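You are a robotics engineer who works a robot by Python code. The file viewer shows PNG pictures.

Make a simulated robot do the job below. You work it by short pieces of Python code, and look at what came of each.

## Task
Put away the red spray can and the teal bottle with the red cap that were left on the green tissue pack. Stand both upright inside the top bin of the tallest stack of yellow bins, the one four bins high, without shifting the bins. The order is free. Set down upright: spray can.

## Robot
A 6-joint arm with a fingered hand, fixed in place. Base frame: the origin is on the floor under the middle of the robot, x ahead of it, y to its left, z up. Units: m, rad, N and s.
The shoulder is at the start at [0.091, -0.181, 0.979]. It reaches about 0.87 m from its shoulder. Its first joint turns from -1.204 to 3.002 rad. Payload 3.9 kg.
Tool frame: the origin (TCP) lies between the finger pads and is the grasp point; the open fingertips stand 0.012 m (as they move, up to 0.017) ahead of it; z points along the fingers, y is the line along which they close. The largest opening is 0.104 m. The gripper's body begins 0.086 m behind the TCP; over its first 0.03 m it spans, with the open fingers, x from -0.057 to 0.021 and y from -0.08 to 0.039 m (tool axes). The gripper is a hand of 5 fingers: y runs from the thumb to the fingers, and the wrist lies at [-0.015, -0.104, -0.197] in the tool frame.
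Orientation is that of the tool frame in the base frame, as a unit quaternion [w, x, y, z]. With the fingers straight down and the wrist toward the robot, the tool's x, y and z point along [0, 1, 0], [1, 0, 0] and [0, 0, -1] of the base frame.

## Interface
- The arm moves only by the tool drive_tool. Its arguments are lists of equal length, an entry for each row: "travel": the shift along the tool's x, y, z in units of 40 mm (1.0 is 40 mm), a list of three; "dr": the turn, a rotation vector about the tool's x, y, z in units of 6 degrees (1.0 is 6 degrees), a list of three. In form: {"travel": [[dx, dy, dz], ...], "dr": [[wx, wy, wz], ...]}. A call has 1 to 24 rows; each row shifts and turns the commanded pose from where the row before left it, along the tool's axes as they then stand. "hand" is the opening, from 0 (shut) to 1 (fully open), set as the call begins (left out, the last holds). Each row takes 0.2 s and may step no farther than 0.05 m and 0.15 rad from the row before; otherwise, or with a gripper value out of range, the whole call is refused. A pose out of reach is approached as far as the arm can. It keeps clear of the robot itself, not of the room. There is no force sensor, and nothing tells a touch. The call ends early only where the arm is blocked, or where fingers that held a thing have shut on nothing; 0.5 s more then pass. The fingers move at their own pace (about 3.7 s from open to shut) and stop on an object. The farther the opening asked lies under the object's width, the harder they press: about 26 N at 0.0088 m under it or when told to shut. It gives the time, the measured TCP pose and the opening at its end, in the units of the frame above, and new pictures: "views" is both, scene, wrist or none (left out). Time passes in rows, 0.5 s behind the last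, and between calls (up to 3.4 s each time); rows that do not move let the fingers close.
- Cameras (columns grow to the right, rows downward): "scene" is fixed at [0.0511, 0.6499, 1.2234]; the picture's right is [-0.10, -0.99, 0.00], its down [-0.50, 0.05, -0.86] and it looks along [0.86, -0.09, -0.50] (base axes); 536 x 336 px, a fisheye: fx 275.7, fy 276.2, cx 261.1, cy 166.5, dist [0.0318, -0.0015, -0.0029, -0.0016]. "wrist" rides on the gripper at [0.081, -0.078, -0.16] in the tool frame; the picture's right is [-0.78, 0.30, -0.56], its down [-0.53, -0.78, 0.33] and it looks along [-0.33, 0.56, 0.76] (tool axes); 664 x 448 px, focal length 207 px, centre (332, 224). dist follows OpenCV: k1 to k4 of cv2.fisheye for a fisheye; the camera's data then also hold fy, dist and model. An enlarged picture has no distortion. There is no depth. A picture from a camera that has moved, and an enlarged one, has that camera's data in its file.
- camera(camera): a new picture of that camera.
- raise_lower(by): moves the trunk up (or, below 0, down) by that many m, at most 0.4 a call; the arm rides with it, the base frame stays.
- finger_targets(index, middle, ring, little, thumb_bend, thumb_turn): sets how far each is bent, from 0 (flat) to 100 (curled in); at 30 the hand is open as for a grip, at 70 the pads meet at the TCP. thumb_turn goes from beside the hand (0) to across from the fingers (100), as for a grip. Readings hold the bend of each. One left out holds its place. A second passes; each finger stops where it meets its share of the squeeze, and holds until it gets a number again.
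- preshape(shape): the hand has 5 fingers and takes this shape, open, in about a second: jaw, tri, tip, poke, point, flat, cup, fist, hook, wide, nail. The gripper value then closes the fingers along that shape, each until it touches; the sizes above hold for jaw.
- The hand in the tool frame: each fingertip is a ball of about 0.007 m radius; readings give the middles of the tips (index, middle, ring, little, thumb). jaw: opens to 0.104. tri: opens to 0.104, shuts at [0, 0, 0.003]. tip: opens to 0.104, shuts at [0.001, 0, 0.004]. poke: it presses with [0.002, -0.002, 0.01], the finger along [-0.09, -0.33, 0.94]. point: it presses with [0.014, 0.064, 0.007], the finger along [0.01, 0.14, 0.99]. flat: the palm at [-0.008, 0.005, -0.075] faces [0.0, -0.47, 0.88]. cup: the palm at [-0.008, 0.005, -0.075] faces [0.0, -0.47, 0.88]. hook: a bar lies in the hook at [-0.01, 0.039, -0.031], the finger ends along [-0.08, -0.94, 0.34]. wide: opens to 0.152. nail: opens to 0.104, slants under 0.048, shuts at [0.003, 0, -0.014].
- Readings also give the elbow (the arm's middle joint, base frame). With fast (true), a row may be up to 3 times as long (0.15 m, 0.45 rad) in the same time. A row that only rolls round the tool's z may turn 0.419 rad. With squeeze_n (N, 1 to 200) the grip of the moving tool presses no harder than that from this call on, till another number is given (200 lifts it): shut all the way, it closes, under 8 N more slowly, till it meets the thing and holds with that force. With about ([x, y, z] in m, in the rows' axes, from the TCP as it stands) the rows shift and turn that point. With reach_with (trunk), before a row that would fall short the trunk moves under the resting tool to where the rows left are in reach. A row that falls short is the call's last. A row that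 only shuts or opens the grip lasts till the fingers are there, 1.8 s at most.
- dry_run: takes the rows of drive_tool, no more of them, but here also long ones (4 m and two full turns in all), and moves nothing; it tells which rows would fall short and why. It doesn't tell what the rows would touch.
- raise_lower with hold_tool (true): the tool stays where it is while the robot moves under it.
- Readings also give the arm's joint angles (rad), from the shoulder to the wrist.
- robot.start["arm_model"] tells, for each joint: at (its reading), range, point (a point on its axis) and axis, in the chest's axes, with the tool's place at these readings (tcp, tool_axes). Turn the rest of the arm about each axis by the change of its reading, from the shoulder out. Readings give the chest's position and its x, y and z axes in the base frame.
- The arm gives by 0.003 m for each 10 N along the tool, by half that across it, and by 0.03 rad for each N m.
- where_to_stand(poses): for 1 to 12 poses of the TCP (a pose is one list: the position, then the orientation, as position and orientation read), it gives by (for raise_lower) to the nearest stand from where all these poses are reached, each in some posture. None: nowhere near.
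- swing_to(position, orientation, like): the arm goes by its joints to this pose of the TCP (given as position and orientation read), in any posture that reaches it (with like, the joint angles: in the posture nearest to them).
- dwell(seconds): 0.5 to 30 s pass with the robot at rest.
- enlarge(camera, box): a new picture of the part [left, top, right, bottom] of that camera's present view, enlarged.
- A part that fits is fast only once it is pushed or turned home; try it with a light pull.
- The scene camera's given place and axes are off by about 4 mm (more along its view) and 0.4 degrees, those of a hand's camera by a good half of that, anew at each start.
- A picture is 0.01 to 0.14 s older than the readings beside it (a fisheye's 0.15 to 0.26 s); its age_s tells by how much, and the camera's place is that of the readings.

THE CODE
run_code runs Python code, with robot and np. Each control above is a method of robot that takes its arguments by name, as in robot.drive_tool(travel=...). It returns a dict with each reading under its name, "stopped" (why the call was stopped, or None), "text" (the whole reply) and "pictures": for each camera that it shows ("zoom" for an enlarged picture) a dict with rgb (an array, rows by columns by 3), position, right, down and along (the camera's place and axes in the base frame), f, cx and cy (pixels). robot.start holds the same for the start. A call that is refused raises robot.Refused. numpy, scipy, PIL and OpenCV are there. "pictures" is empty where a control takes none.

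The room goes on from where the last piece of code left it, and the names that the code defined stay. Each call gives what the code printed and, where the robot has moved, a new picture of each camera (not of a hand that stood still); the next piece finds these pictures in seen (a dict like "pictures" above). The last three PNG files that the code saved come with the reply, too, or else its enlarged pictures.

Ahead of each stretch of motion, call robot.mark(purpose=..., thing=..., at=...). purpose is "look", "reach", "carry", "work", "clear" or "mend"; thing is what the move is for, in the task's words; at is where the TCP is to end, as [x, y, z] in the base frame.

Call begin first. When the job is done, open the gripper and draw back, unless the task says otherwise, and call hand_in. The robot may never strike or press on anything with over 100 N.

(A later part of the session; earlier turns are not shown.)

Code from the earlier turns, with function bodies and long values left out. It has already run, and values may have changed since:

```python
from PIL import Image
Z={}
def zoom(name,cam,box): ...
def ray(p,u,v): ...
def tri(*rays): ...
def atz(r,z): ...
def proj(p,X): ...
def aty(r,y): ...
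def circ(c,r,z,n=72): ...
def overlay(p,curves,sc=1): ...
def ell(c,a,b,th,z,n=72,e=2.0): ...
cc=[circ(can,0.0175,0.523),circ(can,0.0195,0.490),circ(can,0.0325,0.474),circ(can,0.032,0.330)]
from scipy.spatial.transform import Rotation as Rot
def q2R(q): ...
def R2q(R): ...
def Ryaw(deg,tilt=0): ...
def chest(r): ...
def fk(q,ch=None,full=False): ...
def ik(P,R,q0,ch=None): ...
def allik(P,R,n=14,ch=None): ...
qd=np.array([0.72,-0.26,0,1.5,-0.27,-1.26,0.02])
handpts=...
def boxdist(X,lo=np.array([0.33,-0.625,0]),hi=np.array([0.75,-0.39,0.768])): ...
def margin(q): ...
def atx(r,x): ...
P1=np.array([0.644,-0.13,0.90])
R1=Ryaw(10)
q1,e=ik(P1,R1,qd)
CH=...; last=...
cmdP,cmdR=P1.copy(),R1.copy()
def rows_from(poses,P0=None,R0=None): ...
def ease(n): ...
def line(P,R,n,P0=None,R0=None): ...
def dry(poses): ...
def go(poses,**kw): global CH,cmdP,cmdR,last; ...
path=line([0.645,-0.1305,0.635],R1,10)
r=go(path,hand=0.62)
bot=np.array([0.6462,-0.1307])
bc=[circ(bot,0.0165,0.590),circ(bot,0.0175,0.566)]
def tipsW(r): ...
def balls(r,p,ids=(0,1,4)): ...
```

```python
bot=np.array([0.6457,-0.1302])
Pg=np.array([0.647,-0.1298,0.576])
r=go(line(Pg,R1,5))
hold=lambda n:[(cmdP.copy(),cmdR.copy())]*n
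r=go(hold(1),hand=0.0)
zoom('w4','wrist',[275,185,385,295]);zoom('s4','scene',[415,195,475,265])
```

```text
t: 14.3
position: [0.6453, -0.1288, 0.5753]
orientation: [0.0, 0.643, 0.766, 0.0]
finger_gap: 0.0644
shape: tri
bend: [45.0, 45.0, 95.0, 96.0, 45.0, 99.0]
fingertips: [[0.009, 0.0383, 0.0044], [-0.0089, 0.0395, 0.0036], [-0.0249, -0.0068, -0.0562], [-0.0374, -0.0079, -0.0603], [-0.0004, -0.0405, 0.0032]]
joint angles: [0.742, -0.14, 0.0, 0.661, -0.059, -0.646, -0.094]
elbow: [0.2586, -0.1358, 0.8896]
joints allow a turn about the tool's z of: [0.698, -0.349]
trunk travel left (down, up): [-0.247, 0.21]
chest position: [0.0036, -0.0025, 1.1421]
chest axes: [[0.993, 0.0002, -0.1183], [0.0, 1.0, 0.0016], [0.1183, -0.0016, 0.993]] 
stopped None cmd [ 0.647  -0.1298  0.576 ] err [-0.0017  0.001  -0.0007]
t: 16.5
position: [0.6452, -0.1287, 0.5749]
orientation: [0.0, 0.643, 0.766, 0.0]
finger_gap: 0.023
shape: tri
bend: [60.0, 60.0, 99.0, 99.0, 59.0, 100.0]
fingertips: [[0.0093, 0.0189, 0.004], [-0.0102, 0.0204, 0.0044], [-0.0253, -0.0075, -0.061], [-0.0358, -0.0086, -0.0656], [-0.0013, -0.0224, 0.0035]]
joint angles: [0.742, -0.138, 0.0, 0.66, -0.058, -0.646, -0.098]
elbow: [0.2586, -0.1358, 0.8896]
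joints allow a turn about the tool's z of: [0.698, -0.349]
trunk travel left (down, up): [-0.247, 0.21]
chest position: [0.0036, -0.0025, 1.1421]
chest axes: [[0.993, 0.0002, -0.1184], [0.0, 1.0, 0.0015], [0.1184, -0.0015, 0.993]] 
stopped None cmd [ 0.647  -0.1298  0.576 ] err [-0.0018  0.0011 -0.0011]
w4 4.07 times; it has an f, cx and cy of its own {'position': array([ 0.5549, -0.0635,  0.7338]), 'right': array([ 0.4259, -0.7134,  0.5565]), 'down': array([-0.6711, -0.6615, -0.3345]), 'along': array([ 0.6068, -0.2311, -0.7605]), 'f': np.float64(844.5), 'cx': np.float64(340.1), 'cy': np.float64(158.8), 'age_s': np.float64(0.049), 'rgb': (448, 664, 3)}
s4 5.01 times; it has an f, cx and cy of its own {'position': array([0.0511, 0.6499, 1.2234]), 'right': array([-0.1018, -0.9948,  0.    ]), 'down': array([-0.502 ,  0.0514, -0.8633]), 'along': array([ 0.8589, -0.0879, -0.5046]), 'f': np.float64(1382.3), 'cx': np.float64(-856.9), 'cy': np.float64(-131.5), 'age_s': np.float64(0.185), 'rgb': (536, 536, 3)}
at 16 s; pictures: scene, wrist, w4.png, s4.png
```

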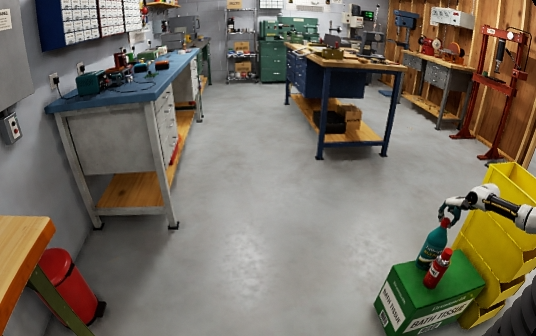

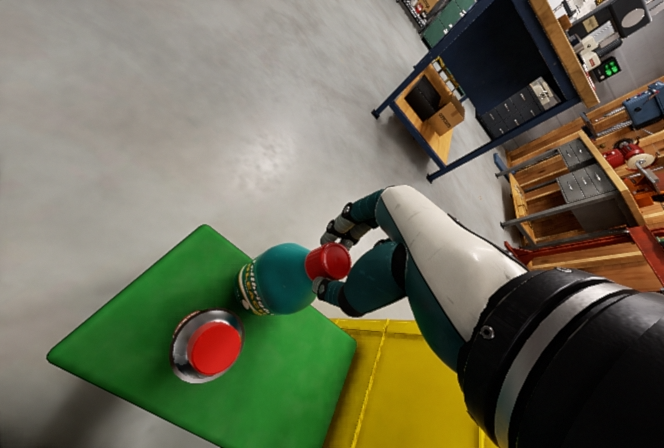

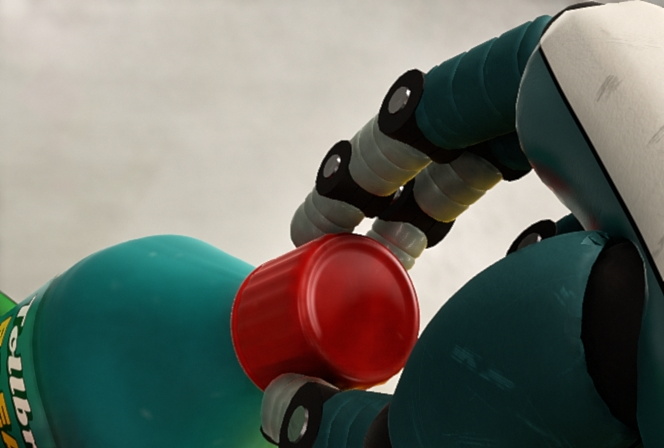

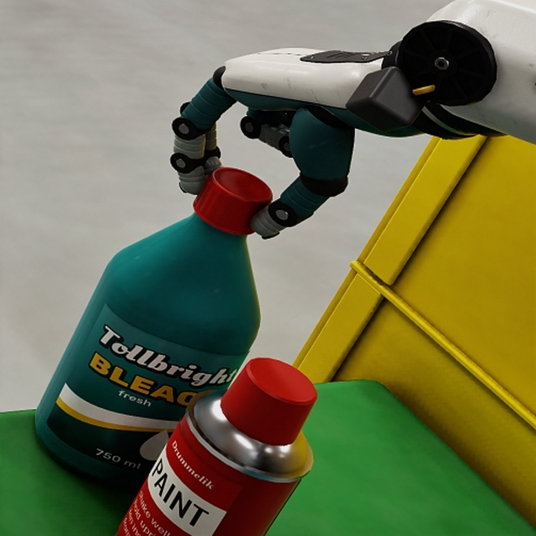

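```python
robot.mark(purpose='carry',thing='teal bottle with the red cap',at=[0.655,-0.507,0.825])
zg_bot=last['position'][2]
r=go(line(Pg+[0,0,0.03],R1,4))
zoom('w5','wrist',[275,185,385,295]);zoom('s5','scene',[415,195,475,265])
from scipy.interpolate import splprep,splev,BSpline
def curve(ctrl,R,n,R0=None,rs0=0.0,rs1=1.0):
    R0=cmdR if R0 is None else R0
    C=np.array(ctrl,float);k=min(3,len(C)-1)
    kn=np.r_[np.zeros(k),np.linspace(0,1,len(C)-k+1),np.ones(k)]
    X=BSpline(kn,C,k)(np.linspace(0,1,600));L=np.r_[0,np.cumsum(np.linalg.norm(np.diff(X,axis=0),axis=1))]
    # trapezoid-like speed with smooth ends
    t=(np.arange(n)+.5)/n;v=np.sin(np.pi/2*np.clip(np.minimum(t,1-t)/0.3,0,1));s=np.cumsum(v)/v.sum()
    w=Rot.from_matrix(R0.T@R).as_rotvec();out=[]
    for u in s:
        a=np.clip((u-rs0)/(rs1-rs0),0,1)
        out.append((np.array([np.interp(u*L[-1],L,X[:,i]) for i in range(3)]),R0@Rot.from_rotvec(w*a).as_matrix()))
    return out
def check(path,below=None,rad=0.047):
    q=np.array(last['joint angles']);Pp=cmdP
    for P,R in path:
        q,e=ik(P,R,q);pts=fk(q,full=True)[2]
        fore=np.linspace(pts[3],pts[5],8)
        c=boxdist(circ(P[:2],rad,P[2]-below)).min() if below else 0
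        print(P.round(3),'step',np.linalg.norm(P-Pp).round(3),q.round(2),'e',round(e,4),'obj clr',round(c,3),'hand',boxdist(P+handpts@R.T).min().round(3),'forearm',boxdist(fore).min().round(3));Pp=P
R2=Ryaw(-10)
path=curve([cmdP,[0.647,-0.13,0.80],[0.655,-0.20,1.04],[0.66,-0.33,1.075],[0.657,-0.46,1.065],[0.657,-0.507,1.045]],R2,24,rs0=0.2)
check(path,0.247);dry(path)
```

```text
t: 17.8
position: [0.6466, -0.1297, 0.6061]
orientation: [0.0, 0.643, 0.766, 0.0]
finger_gap: 0.0218
shape: tri
bend: [60.0, 61.0, 100.0, 100.0, 59.0, 100.0]
fingertips: [[0.0093, 0.0189, 0.004], [-0.0081, 0.0192, 0.0041], [-0.0252, -0.0045, -0.0646], [-0.0369, -0.0057, -0.0709], [0.0008, -0.0231, 0.0029]]
joint angles: [0.688, -0.148, 0.0, 0.862, -0.065, -0.794, -0.105]
elbow: [0.2452, -0.1317, 0.8789]
joints allow a turn about the tool's z of: [1.047, -0.698]
trunk travel left (down, up): [-0.247, 0.21]
chest position: [0.0046, -0.0029, 1.1413]
chest axes: [[0.9928, 0.0002, -0.1195], [0.0, 1.0, 0.0018], [0.1195, -0.0018, 0.9928]] 
stopped None cmd [ 0.647  -0.1298  0.606 ] err [-0.0004  0.0001  0.0001]
w5 4.07 times; it has an f, cx and cy of its own {'position': array([ 0.5563, -0.0635,  0.7645]), 'right': array([ 0.4255, -0.7133,  0.557 ]), 'down': array([-0.673 , -0.6608, -0.3321]), 'along': array([ 0.605 , -0.2336, -0.7612]), 'f': np.float64(844.5), 'cx': np.float64(340.1), 'cy': np.float64(158.8), 'age_s': np.float64(0.039), 'rgb': (448, 664, 3)}
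s5 5.01 times; it has an f, cx and cy of its own {'position': array([0.0511, 0.6499, 1.2234]), 'right': array([-0.1018, -0.9948,  0.    ]), 'down': array([-0.502 ,  0.0514, -0.8633]), 'along': array([ 0.8589, -0.0879, -0.5046]), 'f': np.float64(1382.3), 'cx': np.float64(-856.9), 'cy': np.float64(-131.5), 'age_s': np.float64(0.174), 'rgb': (536, 536, 3)}
[ 0.647 -0.13   0.61 ] step 0.004 [ 0.7  -0.15  0.    0.85 -0.06 -0.8  -0.11] e 0.0 obj clr 0.213 hand 0.189 forearm 0.231
[ 0.647 -0.13   0.623] step 0.012 [ 0.69 -0.15  0.    0.91 -0.06 -0.85 -0.11] e 0.0 obj clr 0.213 hand 0.189 forearm 0.233
[ 0.647 -0.13   0.643] step 0.02 [ 0.68 -0.15  0.    1.   -0.06 -0.92 -0.12] e 0.0 obj clr 0.213 hand 0.189 forearm 0.238
[ 0.647 -0.131  0.67 ] step 0.027 [ 0.67 -0.16  0.    1.1  -0.06 -1.01 -0.12] e 0.0 obj clr 0.212 hand 0.189 forearm 0.247
[ 0.647 -0.133  0.702] step 0.032 [ 0.68 -0.17  0.    1.19 -0.07 -1.12 -0.12] e 0.0 obj clr 0.21 hand 0.188 forearm 0.26
[ 0.648 -0.136  0.738] step 0.036 [ 0.7  -0.17  0.    1.28 -0.07 -1.22 -0.13] e 0.0 obj clr 0.207 hand 0.185 forearm 0.277
[ 0.648 -0.14   0.776] step 0.038 [ 0.73 -0.17  0.    1.36 -0.07 -1.33 -0.11] e 0.0 obj clr 0.203 hand 0.182 forearm 0.289
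[ 0.649 -0.146  0.814] step 0.039 [ 0.77 -0.17  0.    1.41 -0.08 -1.42 -0.09] e 0.0 obj clr 0.197 hand 0.18 forearm 0.296
[ 0.65  -0.154  0.852] step 0.039 [ 0.82 -0.16  0.    1.45 -0.09 -1.52 -0.08] e 0.0 obj clr 0.189 hand 0.185 forearm 0.3
[ 0.65  -0.164  0.889] step 0.039 [ 0.88 -0.14  0.    1.48 -0.09 -1.6  -0.06] e 0.0 obj clr 0.179 hand 0.196 forearm 0.301
[ 0.652 -0.176  0.926] step 0.039 [ 0.95 -0.12  0.    1.49 -0.08 -1.68 -0.04] e 0.0 obj clr 0.167 hand 0.211 forearm 0.302
[ 0.653 -0.191  0.962] step 0.039 [ 1.02 -0.08  0.    1.49 -0.06 -1.75 -0.02] e 0.0 obj clr 0.152 hand 0.229 forearm 0.303
[ 0.654 -0.21   0.995] step 0.039 [ 1.1  -0.04  0.    1.47 -0.03 -1.8  -0.01] e 0.0 obj clr 0.133 hand 0.248 forearm 0.306
[ 0.656 -0.234  1.026] step 0.039 [ 1.17  0.01  0.    1.44  0.01 -1.84  0.  ] e 0.0 obj clr 0.109 hand 0.265 forearm 0.309
[ 0.657 -0.265  1.049] step 0.039 [ 1.23  0.08  0.    1.39  0.06 -1.86  0.  ] e 0.0 obj clr 0.085 hand 0.277 forearm 0.31
[ 0.658 -0.301  1.062] step 0.039 [ 1.27  0.16  0.    1.34  0.12 -1.86 -0.01] e 0.0 obj clr 0.063 hand 0.284 forearm 0.308
[ 0.658 -0.34   1.067] step 0.039 [ 1.3   0.24  0.    1.29  0.17 -1.83 -0.02] e 0.0 obj clr 0.052 hand 0.288 forearm 0.305
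[ 0.658 -0.378  1.068] step 0.038 [ 1.32  0.31  0.    1.23  0.21 -1.8  -0.04] e 0.0 obj clr 0.053 hand 0.289 forearm 0.305
[ 0.658 -0.414  1.066] step 0.036 [ 1.35  0.37  0.    1.15  0.24 -1.75 -0.07] e 0.0 obj clr 0.051 hand 0.287 forearm 0.308
[ 0.657 -0.446  1.062] step 0.032 [ 1.37  0.42  0.    1.07  0.26 -1.7  -0.1 ] e 0.0 obj clr 0.047 hand 0.283 forearm 0.313
[ 0.657 -0.472  1.056] step 0.027 [ 1.4   0.46  0.    0.99  0.27 -1.65 -0.13] e 0.0 obj clr 0.041 hand 0.277 forearm 0.319
[ 0.657 -0.491  1.051] step 0.02 [ 1.42  0.48  0.    0.92  0.28 -1.61 -0.16] e 0.0 obj clr 0.036 hand 0.272 forearm 0.325
[ 0.657 -0.503  1.047] step 0.012 [ 1.43  0.49  0.    0.87  0.28 -1.58 -0.17] e 0.0 obj clr 0.032 hand 0.268 forearm 0.329
[ 0.657 -0.507  1.045] step 0.004 [ 1.44  0.5   0.    0.85  0.28 -1.57 -0.18] e 0.0 obj clr 0.03 hand 0.266 forearm 0.33
dry: every row is in reach
fingertips at the last pose, as now bent (base frame): [[0.677, -0.501, 1.041], [0.674, -0.518, 1.041], [0.648, -0.531, 1.11], [0.646, -0.543, 1.116], [0.635, -0.502, 1.042]]
at 18 s; pictures: scene, wrist, w5.png, s5.png
```

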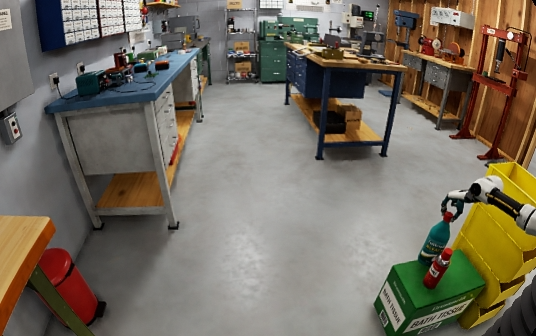

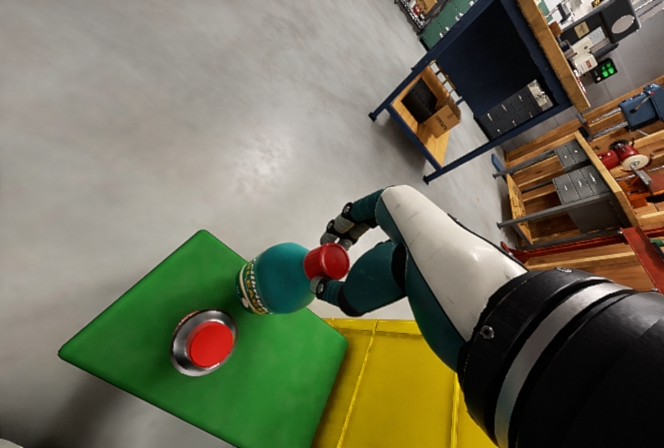

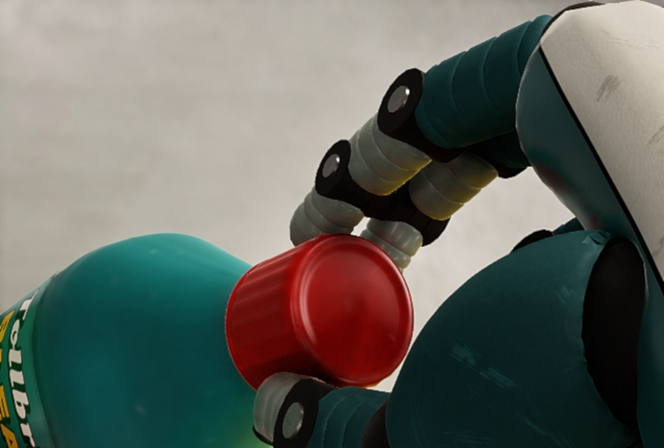

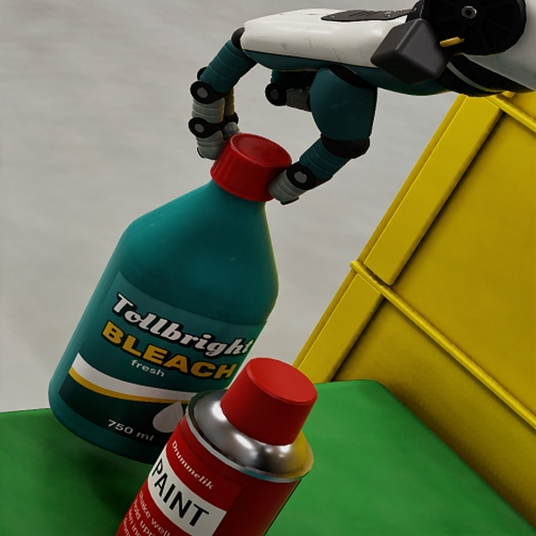

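```python
r=go(path)
zoom('w6','wrist',[275,185,385,295]);zoom('w6_bin','wrist',[130,200,400,448]);zoom('s6','scene',[480,90,536,200])
```

```text
t: 23.8
position: [0.6557, -0.5062, 1.0429]
orientation: [0.001, 0.765, 0.644, -0.001]
finger_gap: 0.0218
shape: tri
bend: [60.0, 61.0, 100.0, 100.0, 58.0, 100.0]
fingertips: [[0.0093, 0.0189, 0.004], [-0.009, 0.019, 0.0042], [-0.0249, -0.0041, -0.0649], [-0.0369, -0.0057, -0.0709], [0.0008, -0.0231, 0.0029]]
joint angles: [1.408, 0.499, 0.0, 0.922, 0.288, -1.599, -0.166]
elbow: [0.3288, -0.3394, 1.0893]
joints allow a turn about the tool's z of: [1.222, -0.349]
trunk travel left (down, up): [-0.247, 0.21]
chest position: [0.0057, -0.0039, 1.1428]
chest axes: [[0.9928, 0.0005, -0.1198], [0.0, 1.0, 0.0044], [0.1198, -0.0044, 0.9928]] 
stopped None cmd [ 0.657 -0.507  1.045] err [-0.0013  0.0008 -0.0021]
w6 4.07 times; it has an f, cx and cy of its own {'position': array([ 0.5936, -0.4141,  1.2014]), 'right': array([ 0.1597, -0.8138,  0.5586]), 'down': array([-0.8569, -0.3952, -0.3308]), 'along': array([ 0.49  , -0.4259, -0.7606]), 'f': np.float64(844.5), 'cx': np.float64(340.1), 'cy': np.float64(158.8), 'age_s': np.float64(0.05), 'rgb': (448, 664, 3)}
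w6_bin 1.81 times; it has an f, cx and cy of its own {'position': array([ 0.5936, -0.4141,  1.2014]), 'right': array([ 0.1597, -0.8138,  0.5586]), 'down': array([-0.8569, -0.3952, -0.3308]), 'along': array([ 0.49  , -0.4259, -0.7606]), 'f': np.float64(374.6), 'cx': np.float64(453.0), 'cy': np.float64(43.4), 'age_s': np.float64(0.05), 'rgb': (448, 664, 3)}
s6 3.22 times; it has an f, cx and cy of its own {'position': array([0.0511, 0.6499, 1.2234]), 'right': array([-0.1018, -0.9948,  0.    ]), 'down': array([-0.502 ,  0.0514, -0.8633]), 'along': array([ 0.8589, -0.0879, -0.5046]), 'f': np.float64(886.7), 'cx': np.float64(-850.1), 'cy': np.float64(376.4), 'age_s': np.float64(0.186), 'rgb': (536, 536, 3)}
at 24 s; pictures: scene, wrist, w6.png, w6_bin.png, s6.png
```

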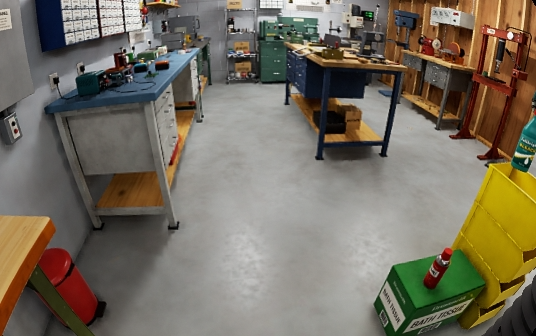

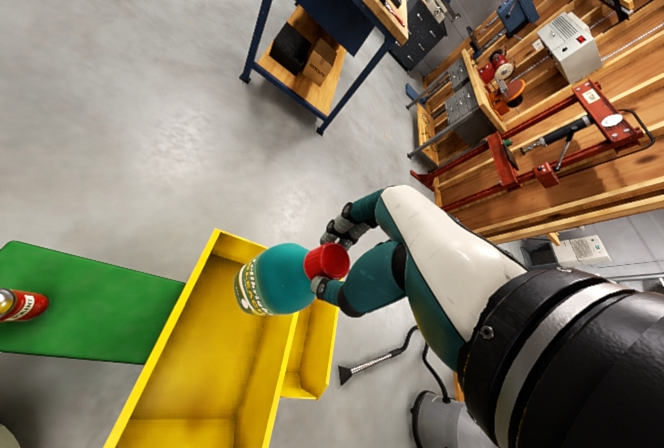

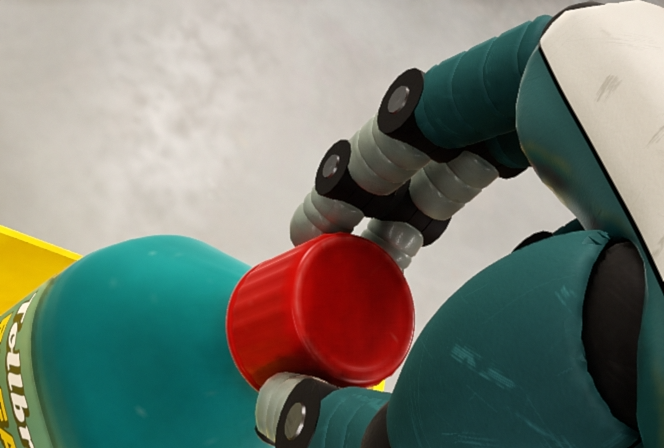

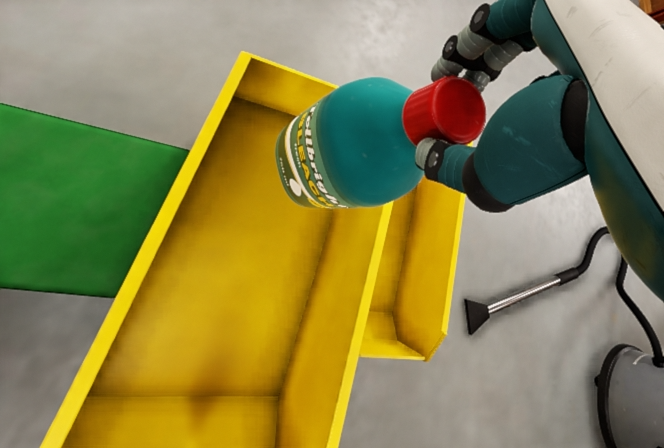

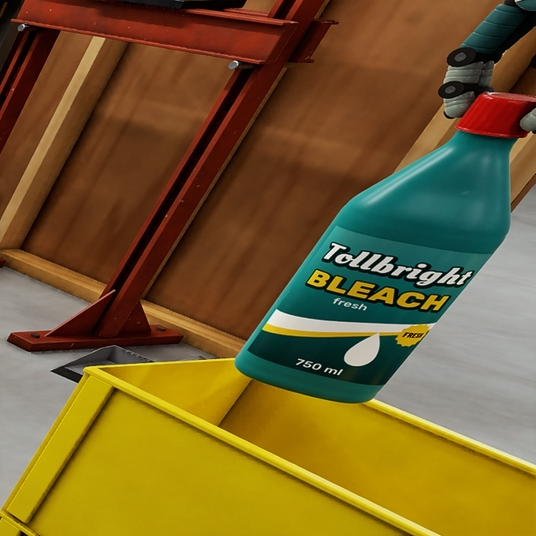

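```python
zoom('w6_c','wrist',[205,390,285,448])
print('floor corner',tri(ray(Z['w1_bin2'],323,280),ray(Z['w_b3'],124,360),ray(Z['w6_bin'],279,397)))
print('rim back near',tri(ray(Z['w1_bin'],395,18),ray(Z['w6_bin'],243,51)),tri(ray(Z['w1_bin'],395,18),ray(Z['w6_bin'],243,51),ray(Z['s6'],85,368)))
for z in (0.57,0.578,0.585):
    print(z,[atz(ray(Z['w6_bin'],*uv),z)[:2] for uv in [(279,397),(333,215),(236,97),(295,116),(90,396)]])
print([atz(ray(Z['w6_bin'],*uv),0.765)[:2] for uv in [(251,58),(330,89),(386,207),(393,205),(327,447),(339,447),(62,447),(42,447)]])
Pn=np.array(last['position']);dzb=Pn[2]-zg_bot
bc2=[circ(Pn,0.0175,0.565+dzb),ell(Pn,0.047,0.033,np.radians(45),0.495+dzb,e=2.5),ell(Pn,0.044,0.03,np.radians(45),0.328+dzb,e=2.5)]
Image.fromarray(overlay(Z['s6'],bc2,2)).save('a.png')
```

```text
w6_c 7.73 times; it has an f, cx and cy of its own {'position': array([ 0.5936, -0.4141,  1.2014]), 'right': array([ 0.1597, -0.8138,  0.5586]), 'down': array([-0.8569, -0.3952, -0.3308]), 'along': array([ 0.49  , -0.4259, -0.7606]), 'f': np.float64(1601.6), 'cx': np.float64(1004.0), 'cy': np.float64(-1282.2), 'age_s': np.float64(0.05), 'rgb': (448, 664, 3)}
floor corner (array([ 0.4101, -0.6119,  0.5745]), [0.0006919304323115729, 0.0012964881929473906, 0.0013514933997255303])
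rim back near (array([ 0.751 , -0.4051,  0.7564]), [0.000359351258661624, 0.0003593512586616332]) (array([ 0.7495, -0.4038,  0.7622]), [0.0024109446978311387, 0.00122790516571199, 0.0025131141411605428])
0.57 [array([ 0.4073, -0.6136]), array([ 0.6204, -0.6145]), array([ 0.747 , -0.4203]), array([ 0.7464, -0.5089]), array([ 0.4091, -0.4177])]
0.578 [array([ 0.4097, -0.6111]), array([ 0.6201, -0.6119]), array([ 0.745 , -0.4202]), array([ 0.7444, -0.5077]), array([ 0.4115, -0.4177])]
0.585 [array([ 0.4118, -0.6088]), array([ 0.6198, -0.6097]), array([ 0.7433, -0.4201]), array([ 0.7428, -0.5067]), array([ 0.4135, -0.4176])]
[array([ 0.744 , -0.4151]), array([ 0.7414, -0.5058]), array([ 0.6315, -0.6108]), array([ 0.6353, -0.619 ]), array([ 0.4307, -0.6074]), array([ 0.4302, -0.6189]), array([ 0.4396, -0.4147]), array([ 0.4401, -0.4037])]
at 24 s; pictures: w6_c.png, a.png
```

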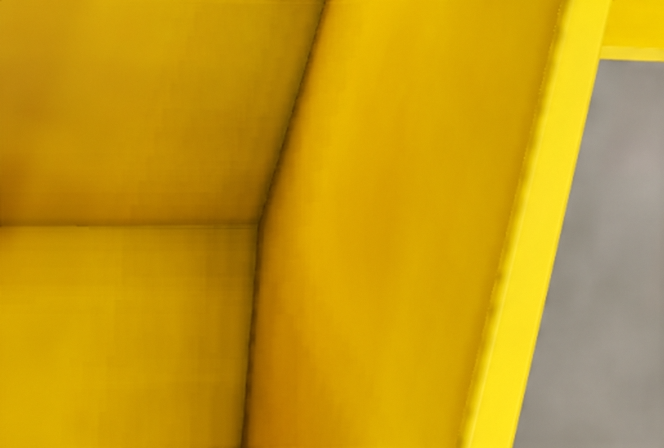

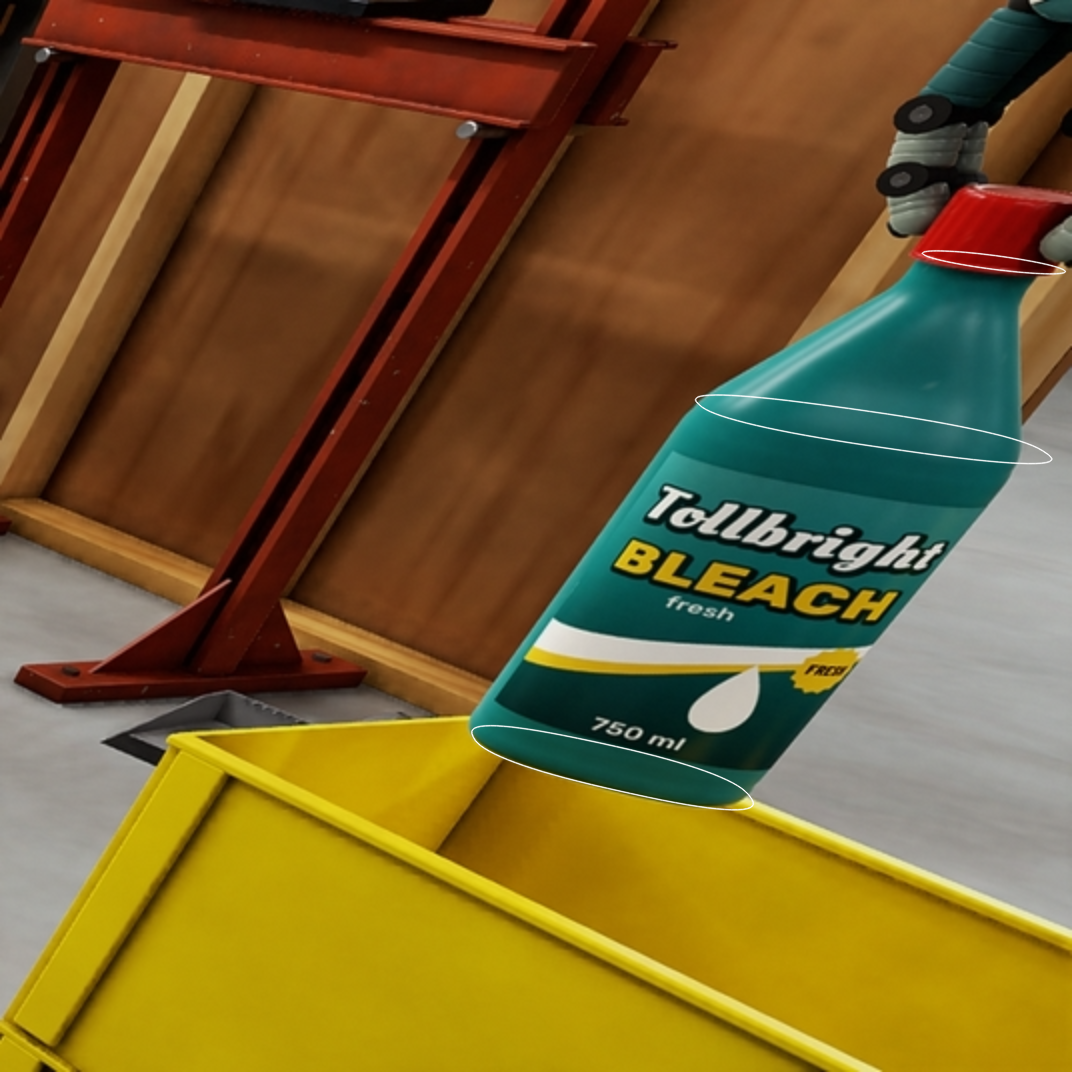

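```python
path=line([0.662,-0.511,0.832],R2,12)
dry(path)
r=go(path)
zoom('w7','wrist',[275,185,385,295]);zoom('w7_b','wrist',[170,220,330,350])
```

```text
dry: every row is in reach
fingertips at the last pose, as now bent (base frame): [[0.682, -0.506, 0.828], [0.679, -0.523, 0.828], [0.654, -0.535, 0.898], [0.651, -0.547, 0.903], [0.64, -0.506, 0.829]]
t: 27.1
position: [0.6628, -0.5107, 0.832]
orientation: [0.0, 0.765, 0.644, -0.001]
finger_gap: 0.0218
shape: tri
bend: [60.0, 61.0, 100.0, 100.0, 58.0, 100.0]
fingertips: [[0.0093, 0.0189, 0.004], [-0.009, 0.019, 0.0042], [-0.0249, -0.0041, -0.0649], [-0.0369, -0.0057, -0.0709], [0.0008, -0.0231, 0.0029]]
joint angles: [1.038, 0.499, 0.0, 0.867, 0.4, -1.196, -0.162]
elbow: [0.2908, -0.3411, 0.9866]
joints allow a turn about the tool's z of: [1.222, -0.349]
trunk travel left (down, up): [-0.247, 0.21]
chest position: [0.0056, -0.0039, 1.1428]
chest axes: [[0.9928, 0.0005, -0.1197], [0.0, 1.0, 0.0044], [0.1197, -0.0043, 0.9928]] 
stopped None cmd [ 0.662 -0.511  0.832] err [0.0008 0.0003 0.    ]
w7 4.07 times; it has an f, cx and cy of its own {'position': array([ 0.5996, -0.416 ,  0.9902]), 'right': array([ 0.1611, -0.8143,  0.5577]), 'down': array([-0.8564, -0.3962, -0.3311]), 'along': array([ 0.4905, -0.4243, -0.7611]), 'f': np.float64(844.5), 'cx': np.float64(340.1), 'cy': np.float64(158.8), 'age_s': np.float64(0.049), 'rgb': (448, 664, 3)}
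w7_b 3.45 times; it has an f, cx and cy of its own {'position': array([ 0.5996, -0.416 ,  0.9902]), 'right': array([ 0.1611, -0.8143,  0.5577]), 'down': array([-0.8564, -0.3962, -0.3311]), 'along': array([ 0.4905, -0.4243, -0.7611]), 'f': np.float64(714.5), 'cx': np.float64(614.6), 'cy': np.float64(13.8), 'age_s': np.float64(0.049), 'rgb': (448, 664, 3)}
at 27 s; pictures: scene, wrist, w7.png, w7_b.png
```

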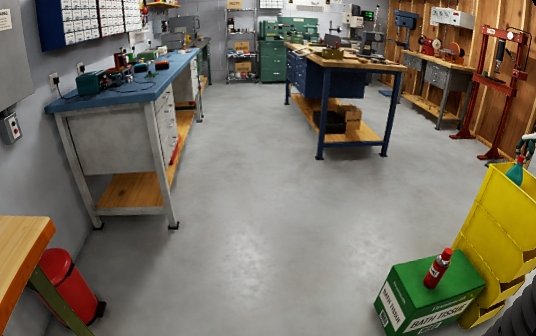

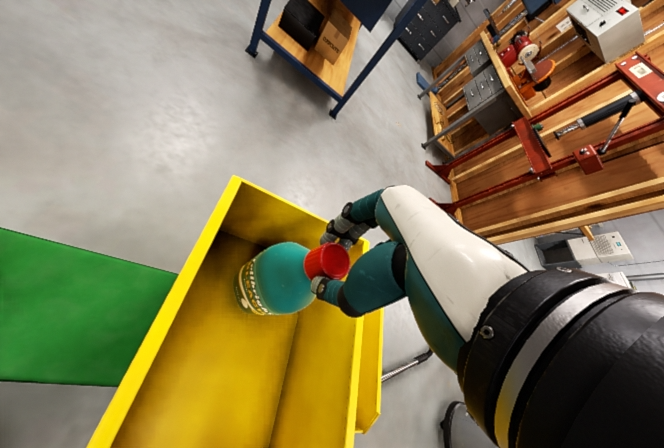

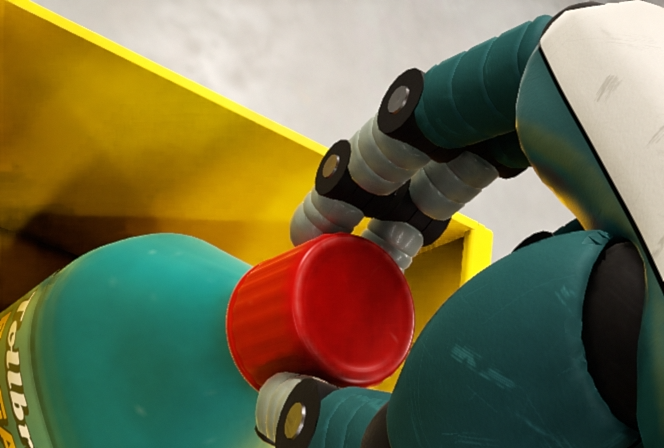

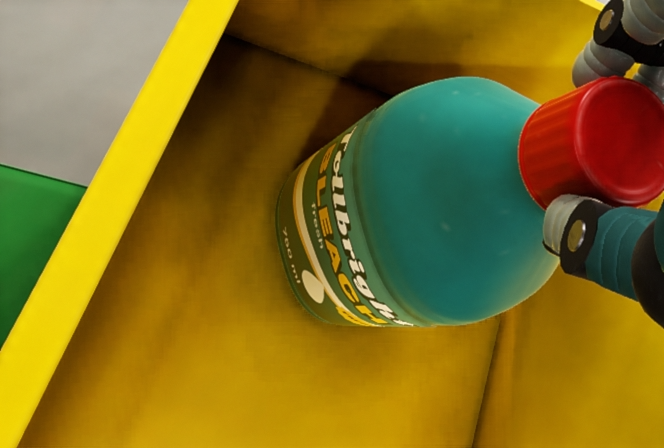

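```python
for z in (0.57,0.578,0.585):
    print(z,[atz(ray(Z['w7_b'],*uv),z)[:2] for uv in [(499,325),(474,447),(226,34),(388,96)]])
r=go(line([0.662,-0.511,0.823],R2,3))
zoom('w8','wrist',[275,185,385,295])
```

```text
0.57 [array([ 0.6382, -0.6123]), array([ 0.5759, -0.6137]), array([ 0.7478, -0.4131]), array([ 0.7464, -0.5071])]
0.578 [array([ 0.6375, -0.6086]), array([ 0.5764, -0.61  ]), array([ 0.745 , -0.4132]), array([ 0.7436, -0.5054])]
0.585 [array([ 0.6368, -0.6053]), array([ 0.5767, -0.6067]), array([ 0.7425, -0.4132]), array([ 0.7411, -0.5039])]
t: 28.0
position: [0.6619, -0.5114, 0.8298]
orientation: [0.003, 0.765, 0.644, 0.0]
finger_gap: 0.0224
shape: tri
bend: [60.0, 61.0, 100.0, 100.0, 58.0, 100.0]
fingertips: [[0.0093, 0.0189, 0.004], [-0.009, 0.019, 0.0042], [-0.0249, -0.0041, -0.0649], [-0.0369, -0.0057, -0.0709], [0.0003, -0.022, 0.0029]]
joint angles: [1.038, 0.496, 0.0, 0.855, 0.4, -1.178, -0.166]
elbow: [0.2915, -0.3412, 0.9869]
joints allow a turn about the tool's z of: [1.047, -0.349]
trunk travel left (down, up): [-0.247, 0.21]
chest position: [0.0039, -0.0033, 1.1427]
chest axes: [[0.993, 0.0004, -0.1181], [0.0, 1.0, 0.0033], [0.1181, -0.0032, 0.993]] 
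stopped None cmd [ 0.662 -0.511  0.823] err [-0.0001 -0.0004  0.0068]
w8 4.07 times; it has an f, cx and cy of its own {'position': array([ 0.5987, -0.4171,  0.9876]), 'right': array([ 0.1567, -0.8126,  0.5614]), 'down': array([-0.8546, -0.3965, -0.3355]), 'along': array([ 0.4951, -0.4272, -0.7565]), 'f': np.float64(844.5), 'cx': np.float64(340.1), 'cy': np.float64(158.8), 'age_s': np.float64(0.054), 'rgb': (448, 664, 3)}
at 28 s; pictures: scene, wrist, w8.png
```

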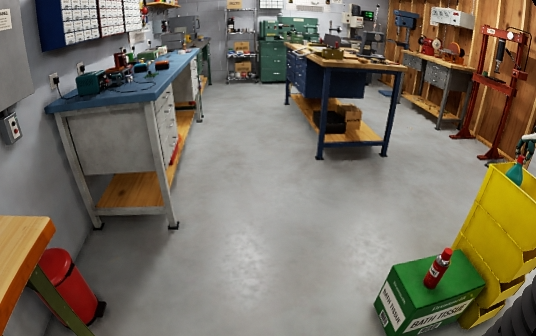

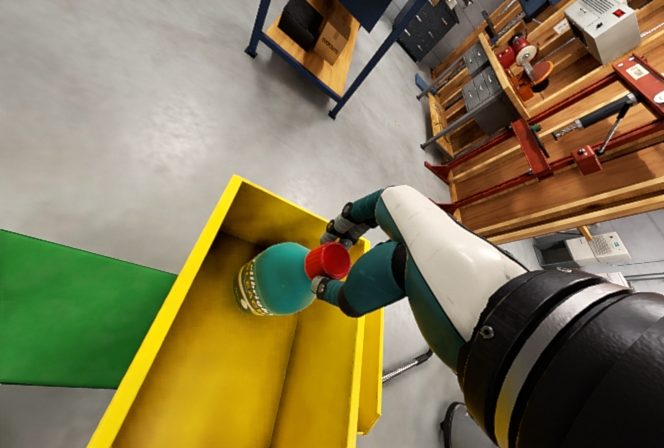

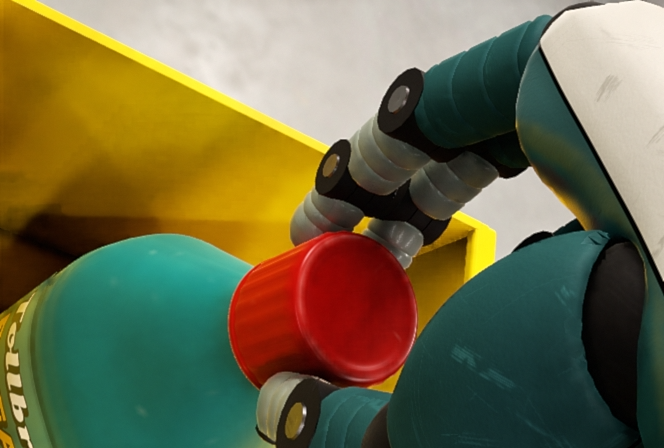

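```python
dz_floor=0.8303-zg_bot;print(dz_floor)
robot.mark(purpose='clear',thing='teal bottle with the red cap',at=[0.66,-0.508,0.90])
path=line([0.662,-0.511,0.829],R2,7)
path+=line([0.66,-0.508,0.90],R2,5,path[-1][0],R2)
r=go(path,hand=0.7)
zoom('w9','wrist',[170,220,350,360]);zoom('s9','scene',[490,140,536,200])
for yaw in (0,10,15,20,25):
    R=Ryaw(yaw);P=np.array([0.5494,-0.1035,0.466])+0.005*R[:,0]
    q,e=ik(P,R,qd);print(yaw,P,q.round(2),round(e,4))
```

```text
0.25540000000000007
t: 32.3
position: [0.6602, -0.5092, 0.9005]
orientation: [0.001, 0.765, 0.644, -0.001]
finger_gap: 0.0731
shape: tri
bend: [42.0, 42.0, 95.0, 96.0, 42.0, 99.0]
fingertips: [[0.009, 0.0435, 0.0036], [-0.0079, 0.0426, 0.0032], [-0.0254, -0.0063, -0.0545], [-0.0357, -0.0082, -0.0618], [0.0, -0.0445, 0.0025]]
joint angles: [1.11, 0.515, 0.0, 0.962, 0.384, -1.354, -0.136]
elbow: [0.2962, -0.3462, 1.007]
joints allow a turn about the tool's z of: [1.222, -0.349]
trunk travel left (down, up): [-0.247, 0.21]
chest position: [0.0043, -0.0036, 1.1425]
chest axes: [[0.9929, 0.0004, -0.1186], [0.0, 1.0, 0.0036], [0.1186, -0.0035, 0.9929]] 
stopped None cmd [ 0.66  -0.508  0.9  ] err [ 0.0002 -0.0012  0.0005]
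w9 3.20 times; it has an f, cx and cy of its own {'position': array([ 0.5974, -0.4155,  1.0596]), 'right': array([ 0.1602, -0.8133,  0.5593]), 'down': array([-0.8564, -0.3963, -0.3308]), 'along': array([ 0.4907, -0.426 , -0.7601]), 'f': np.float64(663.5), 'cx': np.float64(562.4), 'cy': np.float64(12.8), 'age_s': np.float64(0.024), 'rgb': (448, 664, 3)}
s9 4.64 times; it has an f, cx and cy of its own {'position': array([0.0511, 0.6499, 1.2234]), 'right': array([-0.1018, -0.9948,  0.    ]), 'down': array([-0.502 ,  0.0514, -0.8633]), 'along': array([ 0.8589, -0.0879, -0.5046]), 'f': np.float64(1278.7), 'cx': np.float64(-1355.9), 'cy': np.float64(243.6), 'age_s': np.float64(0.192), 'rgb': (536, 536, 3)}
0 [ 0.5494 -0.0985  0.466 ] [ 0.56 -0.19  0.    0.4  -0.76 -0.27  0.7 ] 0.0
10 [ 0.5485 -0.0986  0.466 ] [ 0.56 -0.18  0.    0.51 -0.24 -0.32  0.05] 0.0
15 [ 0.5481 -0.0987  0.466 ] [ 0.56 -0.17  0.    0.55 -0.03 -0.37 -0.21] 0.0
20 [ 0.5477 -0.0988  0.466 ] [ 0.57 -0.16  0.    0.57  0.13 -0.42 -0.43] 0.0
25 [ 0.5473 -0.099   0.466 ] [ 0.59 -0.14  0.    0.57  0.27 -0.46 -0.62] 0.0
at 32 s; pictures: scene, wrist, w9.png, s9.png
```

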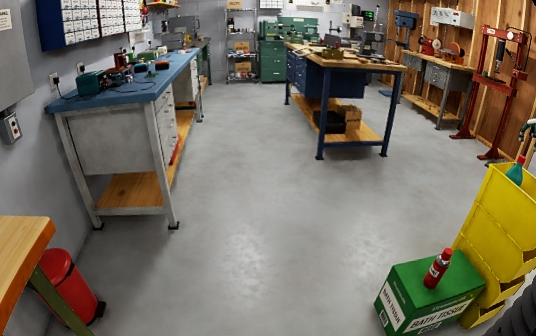

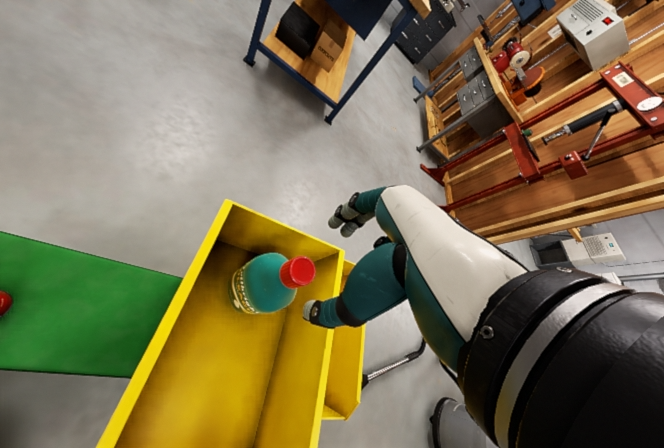

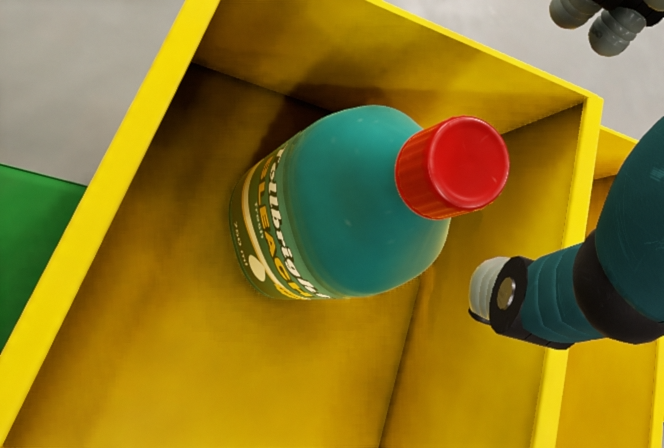

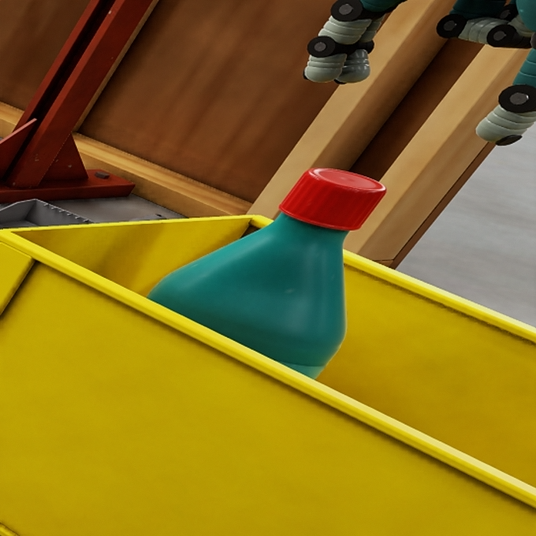

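```python
print('bottle cap now',tri(ray(Z['w9'],470,164),ray(Z['s9'],347,179)))
R3=Ryaw(15);can=np.array([0.5492,-0.1035]);Pc=np.array([*can,0.466])+0.005*R3[:,0]
path=curve([cmdP,[0.65,-0.42,0.915],[0.60,-0.22,0.90],[Pc[0],Pc[1],0.74],[Pc[0],Pc[1],0.62],[Pc[0],Pc[1],0.55],Pc],R3,24,rs1=0.7)
check(path);dry(path)
zoom('s9_can','scene',[418,243,458,293]);Image.fromarray(overlay(Z['s9_can'],cc)).save('a.png')
```

```text
bottle cap now (array([ 0.6626, -0.5092,  0.846 ]), [0.0014373262538292465, 0.0014373262538289516])
[ 0.66  -0.504  0.901] step 0.004 [ 1.11  0.51  0.    0.95  0.38 -1.35 -0.14] e 0.0 obj clr 0 hand 0.122 forearm 0.244
[ 0.658 -0.491  0.903] step 0.013 [ 1.08  0.5   0.    1.02  0.38 -1.38 -0.11] e 0.0 obj clr 0 hand 0.124 forearm 0.237
[ 0.655 -0.471  0.905] step 0.021 [ 1.04  0.48  0.    1.11  0.38 -1.43 -0.08] e 0.0 obj clr 0 hand 0.126 forearm 0.227
[ 0.651 -0.444  0.907] step 0.028 [ 0.99  0.45  0.    1.22  0.37 -1.48 -0.05] e 0.0 obj clr 0 hand 0.128 forearm 0.216
[ 0.644 -0.411  0.907] step 0.033 [ 0.94  0.41  0.    1.34  0.35 -1.54 -0.02] e 0.0 obj clr 0 hand 0.128 forearm 0.206
[ 0.637 -0.375  0.906] step 0.037 [ 0.89  0.36  0.    1.45  0.32 -1.59  0.  ] e 0.0 obj clr 0 hand 0.127 forearm 0.2
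[ 0.628 -0.337  0.901] step 0.039 [ 0.85  0.29  0.    1.55  0.27 -1.63  0.01] e 0.0 obj clr 0 hand 0.122 forearm 0.199
[ 0.618 -0.299  0.894] step 0.04 [ 0.8   0.21  0.    1.63  0.21 -1.67  0.01] e 0.0 obj clr 0 hand 0.119 forearm 0.206
[ 0.608 -0.263  0.882] step 0.04 [ 0.76  0.12  0.    1.69  0.14 -1.68 -0.01] e 0.0 obj clr 0 hand 0.123 forearm 0.222
[ 0.597 -0.228  0.866] step 0.04 [ 0.71  0.02  0.    1.73  0.06 -1.68 -0.05] e 0.0 obj clr 0 hand 0.132 forearm 0.242
[ 0.586 -0.196  0.845] step 0.04 [ 0.65 -0.07  0.    1.76 -0.01 -1.65 -0.09] e 0.0 obj clr 0 hand 0.146 forearm 0.263
[ 0.576 -0.167  0.82 ] step 0.04 [ 0.58 -0.16  0.    1.76 -0.07 -1.59 -0.14] e 0.0 obj clr 0 hand 0.161 forearm 0.28
[ 0.567 -0.143  0.79 ] step 0.04 [ 0.52 -0.23  0.    1.75 -0.12 -1.51 -0.18] e 0.0 obj clr 0 hand 0.179 forearm 0.291
[ 0.558 -0.123  0.756] step 0.04 [ 0.45 -0.27  0.    1.72 -0.14 -1.42 -0.22] e 0.0 obj clr 0 hand 0.196 forearm 0.294
[ 0.552 -0.109  0.719] step 0.04 [ 0.4  -0.29  0.    1.66 -0.14 -1.32 -0.25] e 0.0 obj clr 0 hand 0.209 forearm 0.284
[ 0.549 -0.101  0.681] step 0.04 [ 0.37 -0.28  0.    1.58 -0.12 -1.21 -0.27] e 0.0 obj clr 0 hand 0.215 forearm 0.271
[ 0.548 -0.099  0.641] step 0.04 [ 0.35 -0.27  0.    1.47 -0.1  -1.08 -0.27] e 0.0 obj clr 0 hand 0.215 forearm 0.259
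[ 0.548 -0.099  0.601] step 0.039 [ 0.35 -0.24  0.    1.34 -0.08 -0.96 -0.26] e 0.0 obj clr 0 hand 0.215 forearm 0.252
[ 0.548 -0.099  0.564] step 0.037 [ 0.37 -0.22  0.    1.2  -0.07 -0.83 -0.25] e 0.0 obj clr 0 hand 0.215 forearm 0.25
[ 0.548 -0.099  0.531] step 0.033 [ 0.4  -0.2   0.    1.04 -0.05 -0.7  -0.24] e 0.0 obj clr 0 hand 0.215 forearm 0.25
[ 0.548 -0.099  0.504] step 0.028 [ 0.44 -0.19  0.    0.88 -0.05 -0.59 -0.23] e 0.0 obj clr 0 hand 0.215 forearm 0.25
[ 0.548 -0.099  0.483] step 0.021 [ 0.5  -0.18  0.    0.73 -0.04 -0.48 -0.22] e 0.0 obj clr 0 hand 0.215 forearm 0.25
[ 0.548 -0.099  0.47 ] step 0.013 [ 0.54 -0.17  0.    0.6  -0.03 -0.4  -0.22] e 0.0 obj clr 0 hand 0.215 forearm 0.25
[ 0.548 -0.099  0.466] step 0.004 [ 0.56 -0.17  0.    0.55 -0.03 -0.37 -0.21] e 0.0 obj clr 0 hand 0.215 forearm 0.25
dry: would fall short: row 14, 15, 16, 17 (row 14: the arm would meet the robot's body; short by 0.038 m and 0.035 rad; another posture of the arm reaches the last pose; with reach_with the robot looks for a place from which the rows are in reach)
fingertips at the last pose, as now bent (base frame): [[0.588, -0.079, 0.462], [0.592, -0.096, 0.462], [0.548, -0.125, 0.521], [0.55, -0.136, 0.528], [0.506, -0.11, 0.463]]
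s9_can 7.03 times; it has an f, cx and cy of its own {'position': array([0.0511, 0.6499, 1.2234]), 'right': array([-0.1018, -0.9948,  0.    ]), 'down': array([-0.502 ,  0.0514, -0.8633]), 'along': array([ 0.8589, -0.0879, -0.5046]), 'f': np.float64(1939.4), 'cx': np.float64(-1257.7), 'cy': np.float64(-613.3), 'age_s': np.float64(0.192), 'rgb': (536, 536, 3)}
at 32 s; pictures: scene, wrist, s9_can.png, a.png
```

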